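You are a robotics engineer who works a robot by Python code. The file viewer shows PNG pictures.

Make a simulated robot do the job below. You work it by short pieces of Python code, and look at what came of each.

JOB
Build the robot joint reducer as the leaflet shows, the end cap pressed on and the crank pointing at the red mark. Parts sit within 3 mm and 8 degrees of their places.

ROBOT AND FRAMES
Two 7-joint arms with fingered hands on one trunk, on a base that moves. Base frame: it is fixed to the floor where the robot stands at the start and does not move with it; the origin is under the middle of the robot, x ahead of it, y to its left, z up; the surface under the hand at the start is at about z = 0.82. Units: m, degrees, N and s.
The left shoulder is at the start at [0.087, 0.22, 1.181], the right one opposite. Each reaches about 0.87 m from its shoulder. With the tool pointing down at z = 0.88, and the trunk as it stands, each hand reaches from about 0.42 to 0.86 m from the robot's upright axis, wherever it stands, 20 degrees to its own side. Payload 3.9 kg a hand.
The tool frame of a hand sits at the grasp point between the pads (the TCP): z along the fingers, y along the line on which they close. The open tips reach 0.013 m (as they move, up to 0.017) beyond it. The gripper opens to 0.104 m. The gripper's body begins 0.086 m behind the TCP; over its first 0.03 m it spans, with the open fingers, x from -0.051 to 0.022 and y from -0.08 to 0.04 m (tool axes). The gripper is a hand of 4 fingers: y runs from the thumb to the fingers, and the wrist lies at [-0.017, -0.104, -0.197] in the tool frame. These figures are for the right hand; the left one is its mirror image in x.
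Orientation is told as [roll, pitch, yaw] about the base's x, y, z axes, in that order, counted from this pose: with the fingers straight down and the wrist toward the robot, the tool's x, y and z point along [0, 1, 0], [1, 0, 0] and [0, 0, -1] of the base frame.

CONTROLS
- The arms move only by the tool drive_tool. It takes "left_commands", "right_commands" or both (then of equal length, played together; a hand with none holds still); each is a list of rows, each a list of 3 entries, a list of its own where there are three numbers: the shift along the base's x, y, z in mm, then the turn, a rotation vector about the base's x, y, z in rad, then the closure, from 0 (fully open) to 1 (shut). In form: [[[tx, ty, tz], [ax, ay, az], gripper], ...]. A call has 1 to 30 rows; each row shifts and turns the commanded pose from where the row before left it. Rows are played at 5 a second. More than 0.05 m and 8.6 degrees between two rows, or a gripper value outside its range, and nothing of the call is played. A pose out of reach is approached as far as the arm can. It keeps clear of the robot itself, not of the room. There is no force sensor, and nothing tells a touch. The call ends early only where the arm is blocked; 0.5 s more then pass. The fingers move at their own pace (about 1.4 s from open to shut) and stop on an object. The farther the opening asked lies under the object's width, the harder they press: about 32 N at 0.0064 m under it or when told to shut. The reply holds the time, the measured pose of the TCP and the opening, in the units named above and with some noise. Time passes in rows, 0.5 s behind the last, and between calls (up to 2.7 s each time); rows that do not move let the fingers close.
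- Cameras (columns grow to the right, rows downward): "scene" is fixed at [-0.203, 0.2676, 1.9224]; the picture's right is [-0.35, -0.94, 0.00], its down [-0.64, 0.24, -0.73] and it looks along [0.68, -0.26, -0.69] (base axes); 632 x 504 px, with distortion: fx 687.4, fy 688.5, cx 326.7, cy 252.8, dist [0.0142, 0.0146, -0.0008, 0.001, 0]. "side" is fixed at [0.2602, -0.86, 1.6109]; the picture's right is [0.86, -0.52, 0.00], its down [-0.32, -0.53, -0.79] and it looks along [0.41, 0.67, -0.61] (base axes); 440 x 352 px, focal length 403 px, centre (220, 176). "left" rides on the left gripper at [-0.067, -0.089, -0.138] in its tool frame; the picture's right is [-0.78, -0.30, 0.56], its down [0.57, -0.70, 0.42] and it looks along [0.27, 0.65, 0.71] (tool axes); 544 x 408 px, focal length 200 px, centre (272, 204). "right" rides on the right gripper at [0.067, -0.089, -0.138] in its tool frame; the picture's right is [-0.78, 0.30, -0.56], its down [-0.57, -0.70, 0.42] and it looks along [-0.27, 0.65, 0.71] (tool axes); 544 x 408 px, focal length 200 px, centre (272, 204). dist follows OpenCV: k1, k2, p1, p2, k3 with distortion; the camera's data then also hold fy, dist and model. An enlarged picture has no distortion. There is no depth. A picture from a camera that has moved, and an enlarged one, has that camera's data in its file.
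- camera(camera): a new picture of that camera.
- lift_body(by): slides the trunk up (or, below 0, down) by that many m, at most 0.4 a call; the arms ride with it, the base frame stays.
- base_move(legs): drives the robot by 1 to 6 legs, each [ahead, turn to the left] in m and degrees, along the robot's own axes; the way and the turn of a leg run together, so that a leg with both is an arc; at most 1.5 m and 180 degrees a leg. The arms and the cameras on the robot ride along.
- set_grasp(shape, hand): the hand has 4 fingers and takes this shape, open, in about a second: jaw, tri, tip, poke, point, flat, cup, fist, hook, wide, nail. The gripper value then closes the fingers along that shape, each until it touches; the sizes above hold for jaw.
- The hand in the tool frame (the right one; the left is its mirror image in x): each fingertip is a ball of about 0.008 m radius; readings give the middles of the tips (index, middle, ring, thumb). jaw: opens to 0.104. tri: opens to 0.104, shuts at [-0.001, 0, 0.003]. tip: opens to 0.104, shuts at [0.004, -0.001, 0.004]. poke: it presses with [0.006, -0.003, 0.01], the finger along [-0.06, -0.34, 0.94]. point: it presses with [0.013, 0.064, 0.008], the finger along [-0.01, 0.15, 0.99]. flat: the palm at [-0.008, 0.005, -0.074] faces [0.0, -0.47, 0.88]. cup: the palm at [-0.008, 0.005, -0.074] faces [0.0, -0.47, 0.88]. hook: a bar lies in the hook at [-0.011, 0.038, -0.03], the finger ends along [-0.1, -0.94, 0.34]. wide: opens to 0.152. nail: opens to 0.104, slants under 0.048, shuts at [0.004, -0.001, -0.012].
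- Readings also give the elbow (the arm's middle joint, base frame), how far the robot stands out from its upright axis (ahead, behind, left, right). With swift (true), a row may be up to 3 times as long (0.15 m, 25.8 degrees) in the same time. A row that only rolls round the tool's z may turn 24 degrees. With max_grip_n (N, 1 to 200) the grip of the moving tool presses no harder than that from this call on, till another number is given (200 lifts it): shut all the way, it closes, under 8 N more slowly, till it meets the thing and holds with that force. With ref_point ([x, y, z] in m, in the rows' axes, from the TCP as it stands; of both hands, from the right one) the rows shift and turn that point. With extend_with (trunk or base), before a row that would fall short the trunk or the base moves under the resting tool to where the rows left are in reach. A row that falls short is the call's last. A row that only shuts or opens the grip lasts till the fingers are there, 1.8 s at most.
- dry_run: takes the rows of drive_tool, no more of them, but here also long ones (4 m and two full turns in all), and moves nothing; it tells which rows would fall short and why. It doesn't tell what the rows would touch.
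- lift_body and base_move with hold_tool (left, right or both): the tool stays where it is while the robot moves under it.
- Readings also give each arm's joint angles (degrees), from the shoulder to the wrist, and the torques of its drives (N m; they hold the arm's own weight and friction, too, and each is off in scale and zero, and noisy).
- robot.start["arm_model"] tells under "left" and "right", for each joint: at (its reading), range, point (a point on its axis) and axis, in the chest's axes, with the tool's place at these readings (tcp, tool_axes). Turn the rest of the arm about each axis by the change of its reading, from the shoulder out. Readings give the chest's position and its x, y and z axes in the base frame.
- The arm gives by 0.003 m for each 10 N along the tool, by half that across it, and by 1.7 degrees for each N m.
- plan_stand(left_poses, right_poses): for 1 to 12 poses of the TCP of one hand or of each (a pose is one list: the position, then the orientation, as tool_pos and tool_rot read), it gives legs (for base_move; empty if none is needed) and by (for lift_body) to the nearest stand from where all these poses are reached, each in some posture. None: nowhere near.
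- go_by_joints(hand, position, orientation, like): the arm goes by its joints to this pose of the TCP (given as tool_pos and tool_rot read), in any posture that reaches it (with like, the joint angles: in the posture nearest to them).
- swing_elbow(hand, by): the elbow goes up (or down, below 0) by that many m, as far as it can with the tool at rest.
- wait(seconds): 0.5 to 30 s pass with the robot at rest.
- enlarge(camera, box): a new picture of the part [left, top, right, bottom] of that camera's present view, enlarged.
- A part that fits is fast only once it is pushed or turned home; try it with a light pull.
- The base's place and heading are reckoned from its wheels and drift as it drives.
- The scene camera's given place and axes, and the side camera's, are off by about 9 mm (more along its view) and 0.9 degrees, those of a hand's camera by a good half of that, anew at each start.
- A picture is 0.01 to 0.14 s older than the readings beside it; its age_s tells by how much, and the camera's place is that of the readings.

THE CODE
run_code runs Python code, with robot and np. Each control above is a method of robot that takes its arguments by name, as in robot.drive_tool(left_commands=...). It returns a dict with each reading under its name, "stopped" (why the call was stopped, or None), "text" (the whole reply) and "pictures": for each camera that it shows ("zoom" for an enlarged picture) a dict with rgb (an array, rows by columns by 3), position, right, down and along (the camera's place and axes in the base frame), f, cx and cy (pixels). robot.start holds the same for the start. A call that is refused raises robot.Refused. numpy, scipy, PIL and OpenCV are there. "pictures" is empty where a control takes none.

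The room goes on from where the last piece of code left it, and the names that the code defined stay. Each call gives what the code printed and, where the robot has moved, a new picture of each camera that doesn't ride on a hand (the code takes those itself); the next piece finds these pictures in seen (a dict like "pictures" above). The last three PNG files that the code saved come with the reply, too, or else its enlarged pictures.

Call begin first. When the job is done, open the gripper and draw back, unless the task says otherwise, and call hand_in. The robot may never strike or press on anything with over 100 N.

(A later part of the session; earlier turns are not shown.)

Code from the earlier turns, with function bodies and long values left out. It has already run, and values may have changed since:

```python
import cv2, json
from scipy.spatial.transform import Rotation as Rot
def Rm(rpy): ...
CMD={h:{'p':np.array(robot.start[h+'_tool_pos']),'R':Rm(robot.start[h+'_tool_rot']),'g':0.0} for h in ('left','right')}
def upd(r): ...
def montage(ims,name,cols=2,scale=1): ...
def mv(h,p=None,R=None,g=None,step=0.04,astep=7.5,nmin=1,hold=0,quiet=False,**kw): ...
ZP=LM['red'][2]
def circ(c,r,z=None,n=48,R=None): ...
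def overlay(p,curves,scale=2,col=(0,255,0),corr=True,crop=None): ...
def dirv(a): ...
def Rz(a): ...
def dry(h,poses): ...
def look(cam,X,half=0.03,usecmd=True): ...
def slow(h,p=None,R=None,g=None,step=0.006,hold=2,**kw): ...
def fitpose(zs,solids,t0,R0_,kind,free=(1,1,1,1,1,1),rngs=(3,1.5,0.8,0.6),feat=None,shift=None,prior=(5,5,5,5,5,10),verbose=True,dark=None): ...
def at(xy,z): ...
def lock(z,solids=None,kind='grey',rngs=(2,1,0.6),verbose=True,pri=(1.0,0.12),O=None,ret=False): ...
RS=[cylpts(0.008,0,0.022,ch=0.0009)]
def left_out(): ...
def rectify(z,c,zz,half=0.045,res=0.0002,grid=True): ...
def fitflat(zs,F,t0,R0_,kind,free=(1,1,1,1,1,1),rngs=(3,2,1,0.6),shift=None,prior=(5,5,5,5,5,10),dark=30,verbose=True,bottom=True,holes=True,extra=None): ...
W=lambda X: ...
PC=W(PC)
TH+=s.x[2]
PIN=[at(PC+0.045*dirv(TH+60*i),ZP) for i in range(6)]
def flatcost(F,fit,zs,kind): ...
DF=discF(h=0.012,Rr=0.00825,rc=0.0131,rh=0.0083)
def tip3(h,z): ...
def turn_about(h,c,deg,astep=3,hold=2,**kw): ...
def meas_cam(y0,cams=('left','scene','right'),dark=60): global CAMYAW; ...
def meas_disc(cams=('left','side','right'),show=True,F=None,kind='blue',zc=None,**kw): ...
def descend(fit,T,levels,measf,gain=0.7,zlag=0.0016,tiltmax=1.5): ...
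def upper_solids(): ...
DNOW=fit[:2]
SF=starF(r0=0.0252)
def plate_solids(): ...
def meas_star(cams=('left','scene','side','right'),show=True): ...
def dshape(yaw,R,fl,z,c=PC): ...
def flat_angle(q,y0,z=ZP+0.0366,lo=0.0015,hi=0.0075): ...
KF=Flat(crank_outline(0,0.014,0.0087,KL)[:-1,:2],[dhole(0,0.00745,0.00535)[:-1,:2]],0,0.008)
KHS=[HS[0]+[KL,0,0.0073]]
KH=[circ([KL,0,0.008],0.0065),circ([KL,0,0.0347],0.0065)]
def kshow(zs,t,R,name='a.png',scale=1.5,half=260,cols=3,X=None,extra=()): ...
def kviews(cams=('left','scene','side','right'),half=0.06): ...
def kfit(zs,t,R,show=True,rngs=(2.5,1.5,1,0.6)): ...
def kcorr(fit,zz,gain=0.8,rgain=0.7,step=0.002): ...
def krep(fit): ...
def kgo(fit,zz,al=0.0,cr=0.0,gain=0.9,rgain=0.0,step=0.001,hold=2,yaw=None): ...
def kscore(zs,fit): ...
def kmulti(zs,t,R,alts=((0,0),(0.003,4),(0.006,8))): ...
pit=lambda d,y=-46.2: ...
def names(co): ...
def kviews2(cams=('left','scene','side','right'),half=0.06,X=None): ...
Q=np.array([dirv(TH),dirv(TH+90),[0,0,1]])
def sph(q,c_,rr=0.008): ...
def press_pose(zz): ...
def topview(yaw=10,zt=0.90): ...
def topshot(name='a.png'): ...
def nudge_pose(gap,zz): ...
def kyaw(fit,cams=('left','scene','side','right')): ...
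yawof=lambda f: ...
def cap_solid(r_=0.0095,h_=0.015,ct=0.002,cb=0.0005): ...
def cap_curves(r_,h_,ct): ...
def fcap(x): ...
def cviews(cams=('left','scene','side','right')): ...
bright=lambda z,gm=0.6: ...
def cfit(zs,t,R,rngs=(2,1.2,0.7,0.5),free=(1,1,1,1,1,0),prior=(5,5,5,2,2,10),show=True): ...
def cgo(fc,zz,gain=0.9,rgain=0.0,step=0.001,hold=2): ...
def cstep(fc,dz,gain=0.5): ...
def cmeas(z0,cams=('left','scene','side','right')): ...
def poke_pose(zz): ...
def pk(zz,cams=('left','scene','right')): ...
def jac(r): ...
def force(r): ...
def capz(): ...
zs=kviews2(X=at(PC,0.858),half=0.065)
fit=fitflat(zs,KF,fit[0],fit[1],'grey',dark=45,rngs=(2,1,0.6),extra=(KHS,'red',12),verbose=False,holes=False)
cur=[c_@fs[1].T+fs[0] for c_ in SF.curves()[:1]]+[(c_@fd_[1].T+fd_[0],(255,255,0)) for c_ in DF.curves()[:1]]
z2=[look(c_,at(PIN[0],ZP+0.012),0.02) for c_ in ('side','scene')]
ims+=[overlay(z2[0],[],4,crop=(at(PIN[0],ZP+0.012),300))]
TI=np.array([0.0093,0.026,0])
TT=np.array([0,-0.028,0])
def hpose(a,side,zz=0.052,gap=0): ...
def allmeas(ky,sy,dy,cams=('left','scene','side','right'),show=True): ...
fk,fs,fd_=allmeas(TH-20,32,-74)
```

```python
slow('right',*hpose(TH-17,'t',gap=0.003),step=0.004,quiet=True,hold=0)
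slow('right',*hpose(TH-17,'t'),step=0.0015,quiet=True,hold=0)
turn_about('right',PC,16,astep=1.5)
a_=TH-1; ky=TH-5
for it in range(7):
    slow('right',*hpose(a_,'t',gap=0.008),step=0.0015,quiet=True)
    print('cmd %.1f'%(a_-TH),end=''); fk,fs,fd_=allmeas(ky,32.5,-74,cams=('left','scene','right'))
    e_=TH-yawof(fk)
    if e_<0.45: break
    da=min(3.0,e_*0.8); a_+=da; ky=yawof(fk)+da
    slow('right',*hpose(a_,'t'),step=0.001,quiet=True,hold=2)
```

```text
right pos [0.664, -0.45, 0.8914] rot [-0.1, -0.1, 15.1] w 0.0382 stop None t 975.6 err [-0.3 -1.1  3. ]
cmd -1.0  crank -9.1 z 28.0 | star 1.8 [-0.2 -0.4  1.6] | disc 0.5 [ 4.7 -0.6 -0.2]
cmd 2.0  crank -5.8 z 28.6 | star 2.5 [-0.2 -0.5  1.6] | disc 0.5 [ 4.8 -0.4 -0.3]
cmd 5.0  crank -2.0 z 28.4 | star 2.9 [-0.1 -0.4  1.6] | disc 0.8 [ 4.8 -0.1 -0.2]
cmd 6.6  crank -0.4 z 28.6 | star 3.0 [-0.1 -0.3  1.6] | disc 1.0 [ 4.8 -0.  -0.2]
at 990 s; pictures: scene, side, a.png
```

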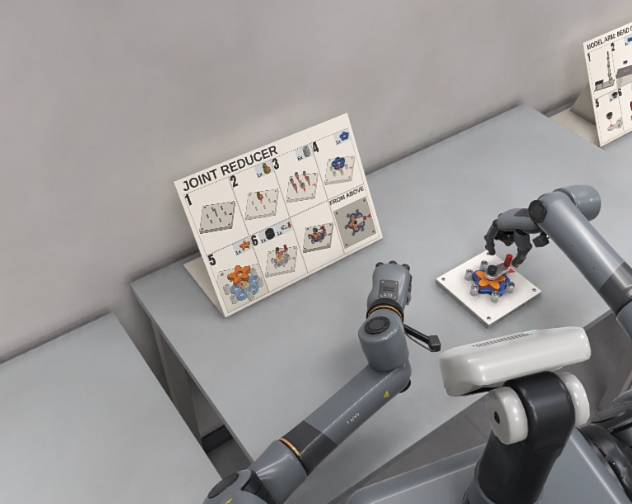

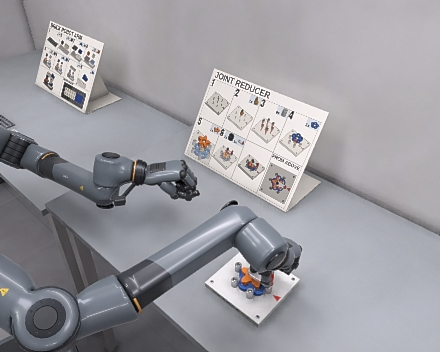

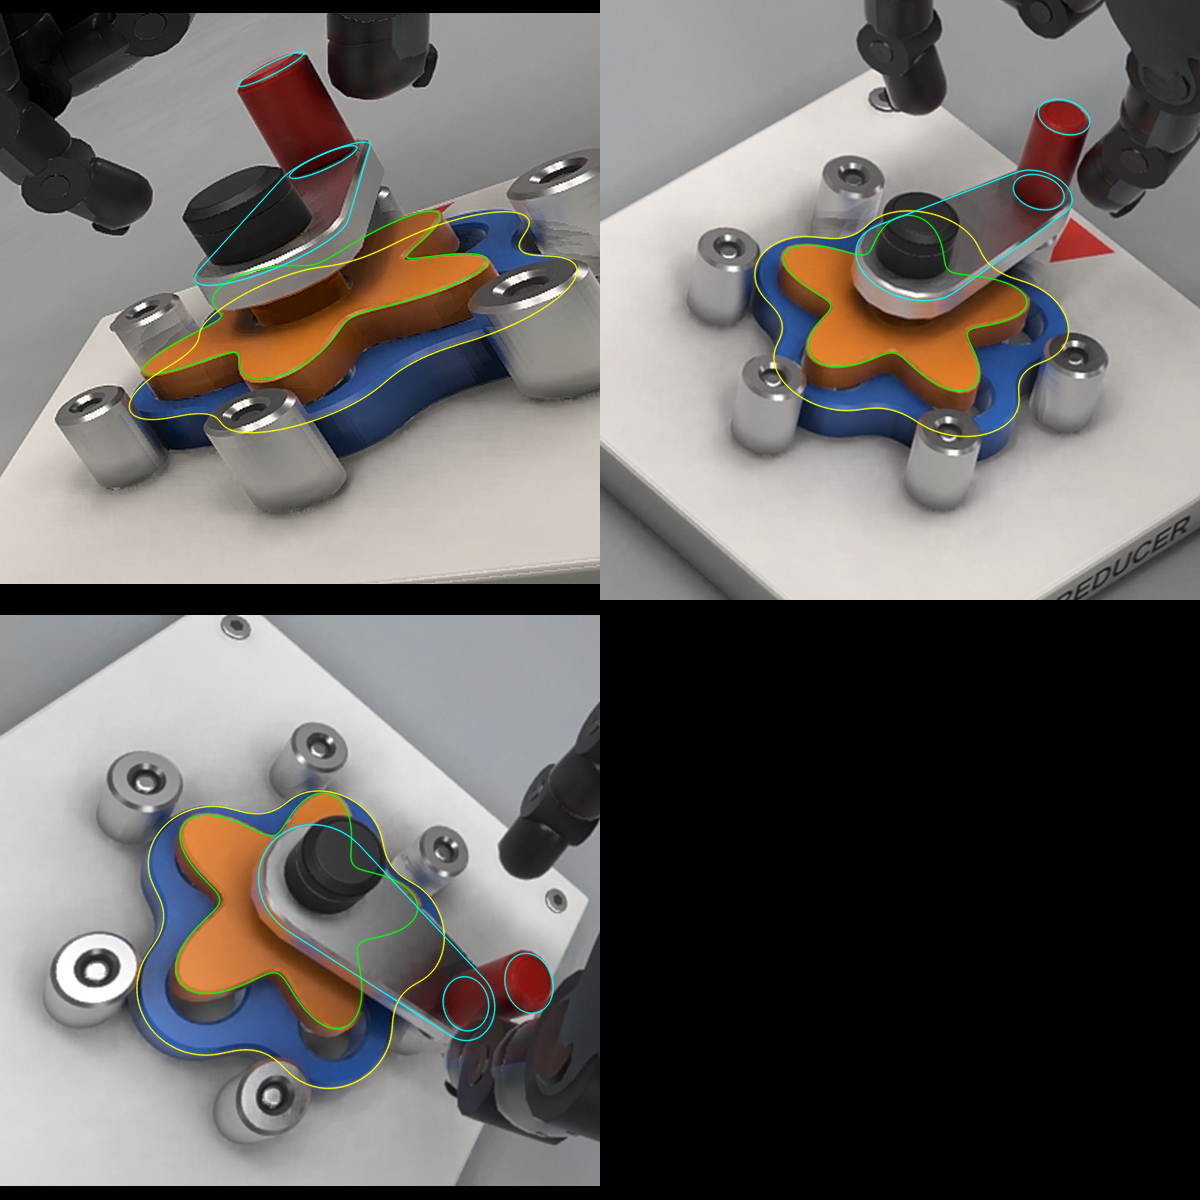

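```python
slow('right',CMD['right']['p']-0.003*Q[1]+[0,0,0.056],step=0.01,quiet=True,hold=0)
topview(yaw=10,zt=0.93)
upd(robot.wait(seconds=5))
fk,fs,fd_=allmeas(TH,36,-73.2); krep(fk)
zs=kviews2(X=at(PC,0.868),half=0.055); fc=cfit(zs,at(PC,ZP+0.0384),np.eye(3),show=False)
qw=lock(look('right',at(PC,0.85),0.11),upper_solids(),verbose=False,rngs=(3,1.5,0.6))
im2=rectify(qw,PC,ZP+0.02,half=0.085,res=0.00025,grid=False).copy()
cv2.line(im2,(340,340),(int(340+340*np.cos(np.radians(TH))),int(340-340*np.sin(np.radians(TH)))),(0,255,0),1,cv2.LINE_AA)
montage([im2,look('side',at(PC,0.855),0.05)],'c.png',2)
```

```text
crank -0.4 z 28.6 | star 2.8 [ 0.2 -0.3  1.4] | disc 0.9 [ 4.3 -0.6  0.4]
  along/cross/z [-0.16  0.07 28.63] pitch/roll [ 3.3 -1.1] yaw -74.6 w 0.0382
t [ 0.6393 -0.4071  0.8749] yaw 0.0 axis tilt xy [-0.4  0.3] sd [ 0.13  0.13  0.11  0.78  0.68 10.  ] n [99, 90, 83, 123] shift [-0.1  0.   0.1  0.1 -0.   0.1 -0.  -0.4]
  vs pin [0.000e+00 1.000e-02 3.848e+01] w 0.0382
at 999 s; pictures: scene, side, a.png, c.png
```

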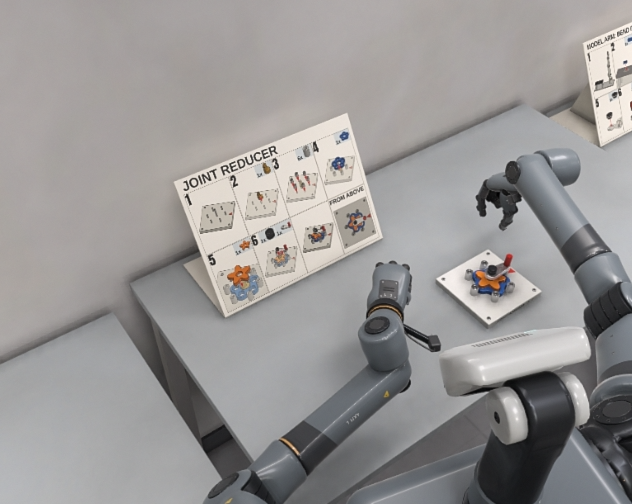

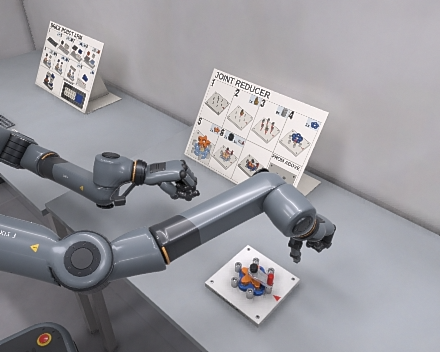

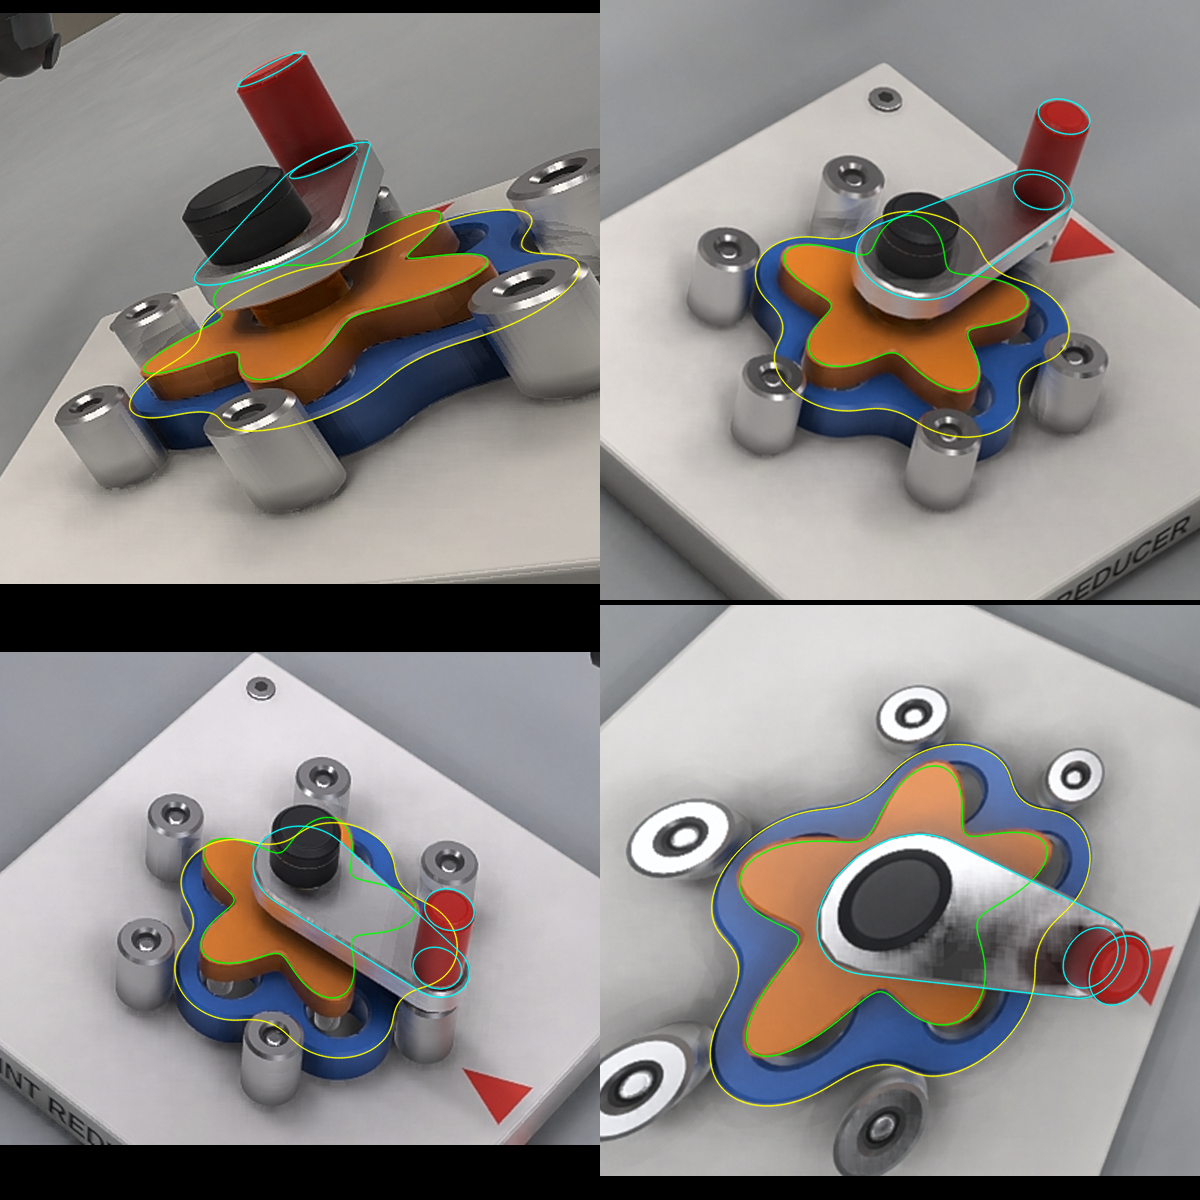

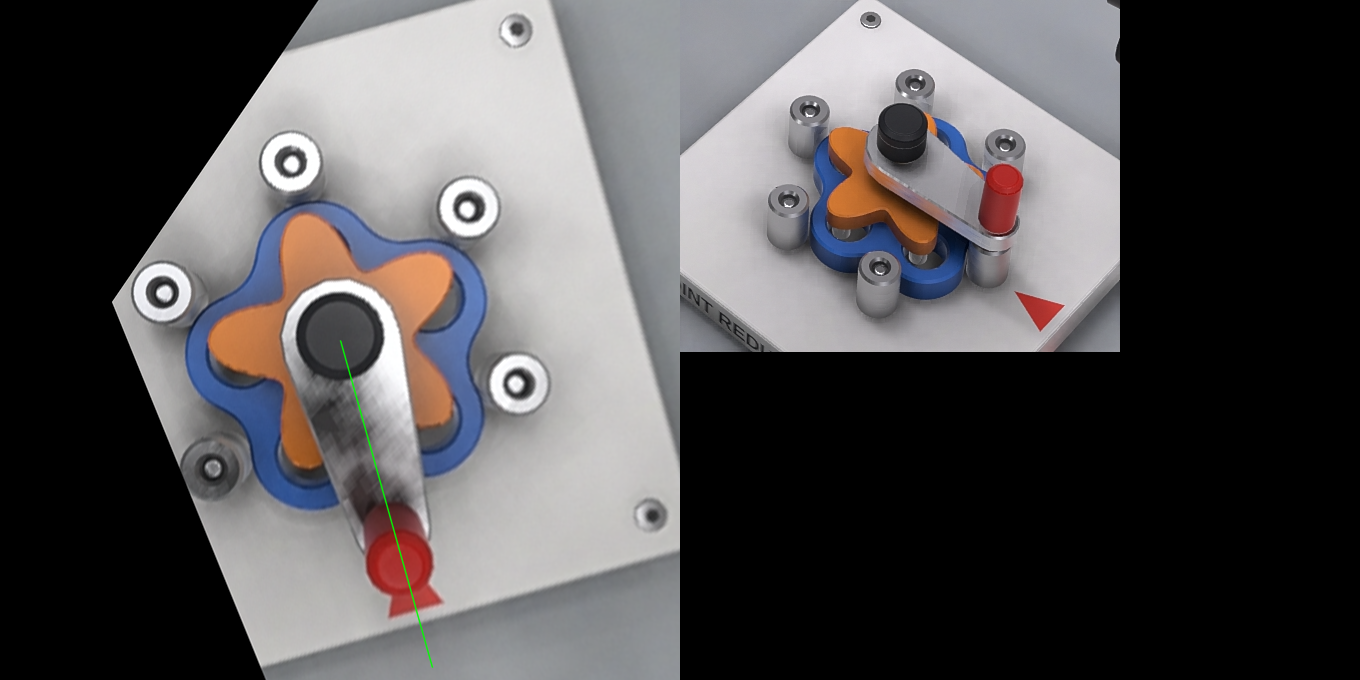

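```python
left_out()
upd(robot.set_grasp(shape='jaw',hand='left')); CMD['left']['g']=0
p1=at(CMD['right']['p'],1.02); p2=np.array([0.55,-0.56,1.05])
dry('right',[(p1,Rm([0,0,10])),(p2,Rm([0,0,-15]))])
mv('right',p1,step=0.02,quiet=True)
mv('right',p2,Rm([0,0,-15]),step=0.03)
r=upd(robot.set_grasp(shape='jaw',hand='right')); CMD['right']['g']=0
r=upd(robot.wait(seconds=1.5)); print(r['left_gripper_width'],r['right_gripper_width'])
fk,fs,fd_=allmeas(TH,36,-73.2,cams=('scene','side'),show=False)
montage([look('scene',at(PC,0.855),0.07),look('side',at(PC,0.855),0.07)],'c.png',2,scale=1.3)
```

```text
2 every row is in reach
right fingertips at the last pose, as now bent (base frame): [[0.578, -0.558, 1.046], [0.545, -0.57, 1.096], [0.536, -0.587, 1.105], [0.524, -0.553, 1.047]]
right pos [0.5491, -0.5575, 1.0517] rot [-0.1, 0.1, -14.8] w 0.0381 stop None t 1008.0 err mm [-0.9  2.5  1.7]
0.1028 0.1025
  crank 0.1 z 28.8 | star 2.0 [ 1.3 -0.2  0.7] | disc 1.0 [ 4.4 -0.3  0.1]
at 1010 s; pictures: scene, side, c.png
```

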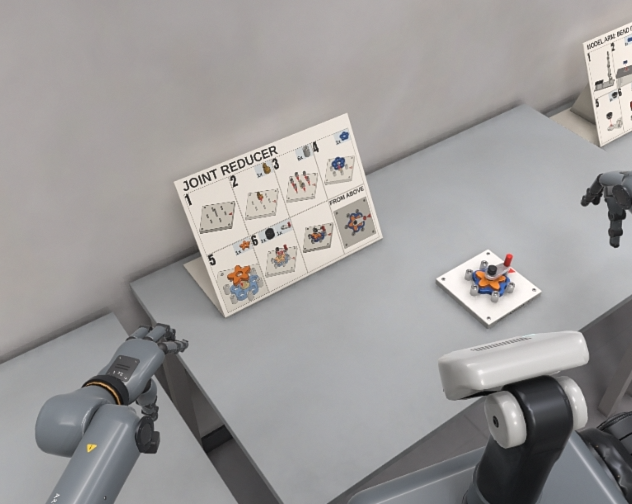

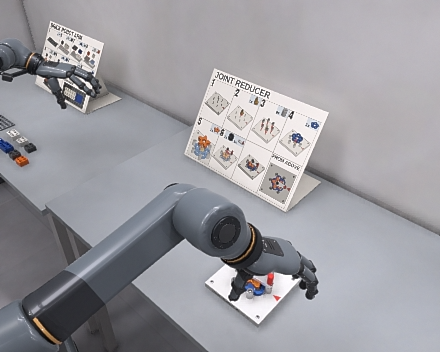

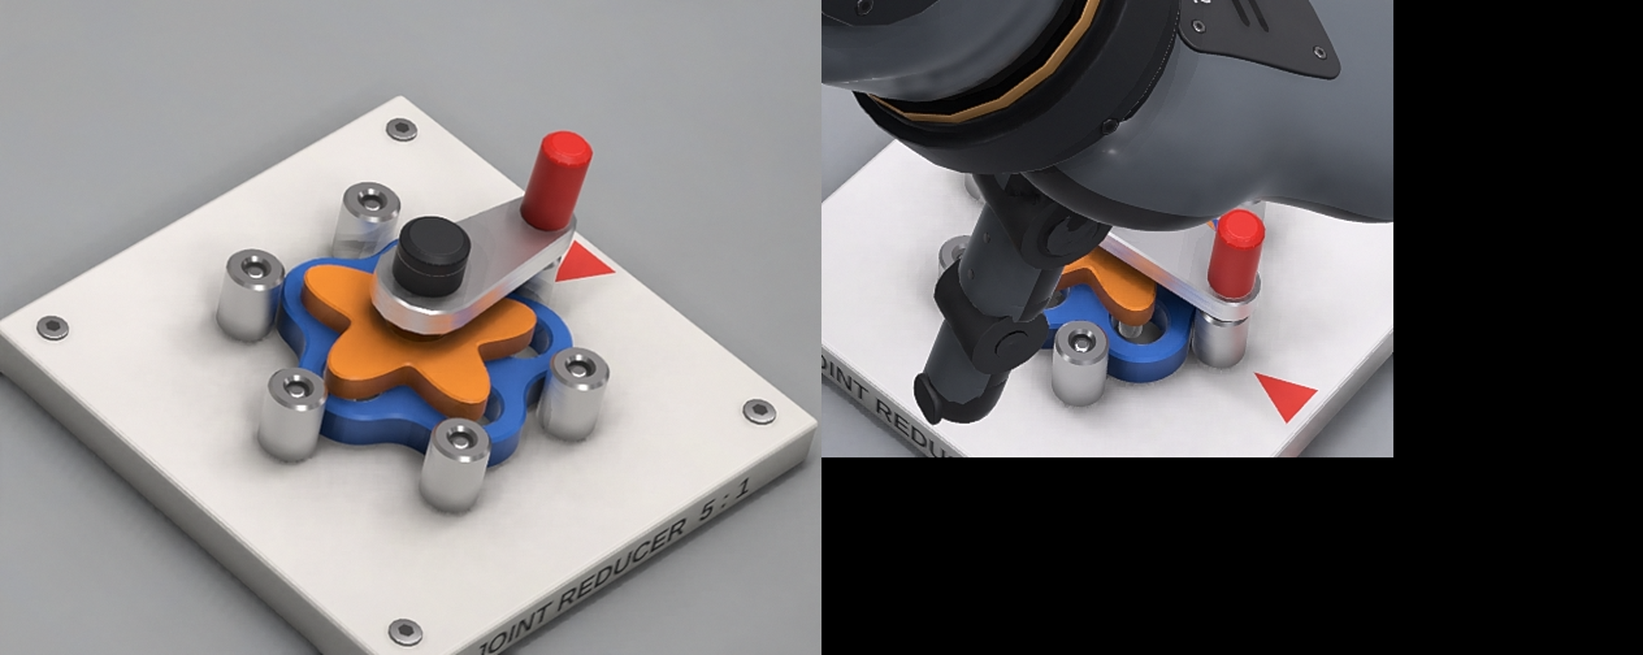

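Request:
hand_in()

```text
Handed in.
```

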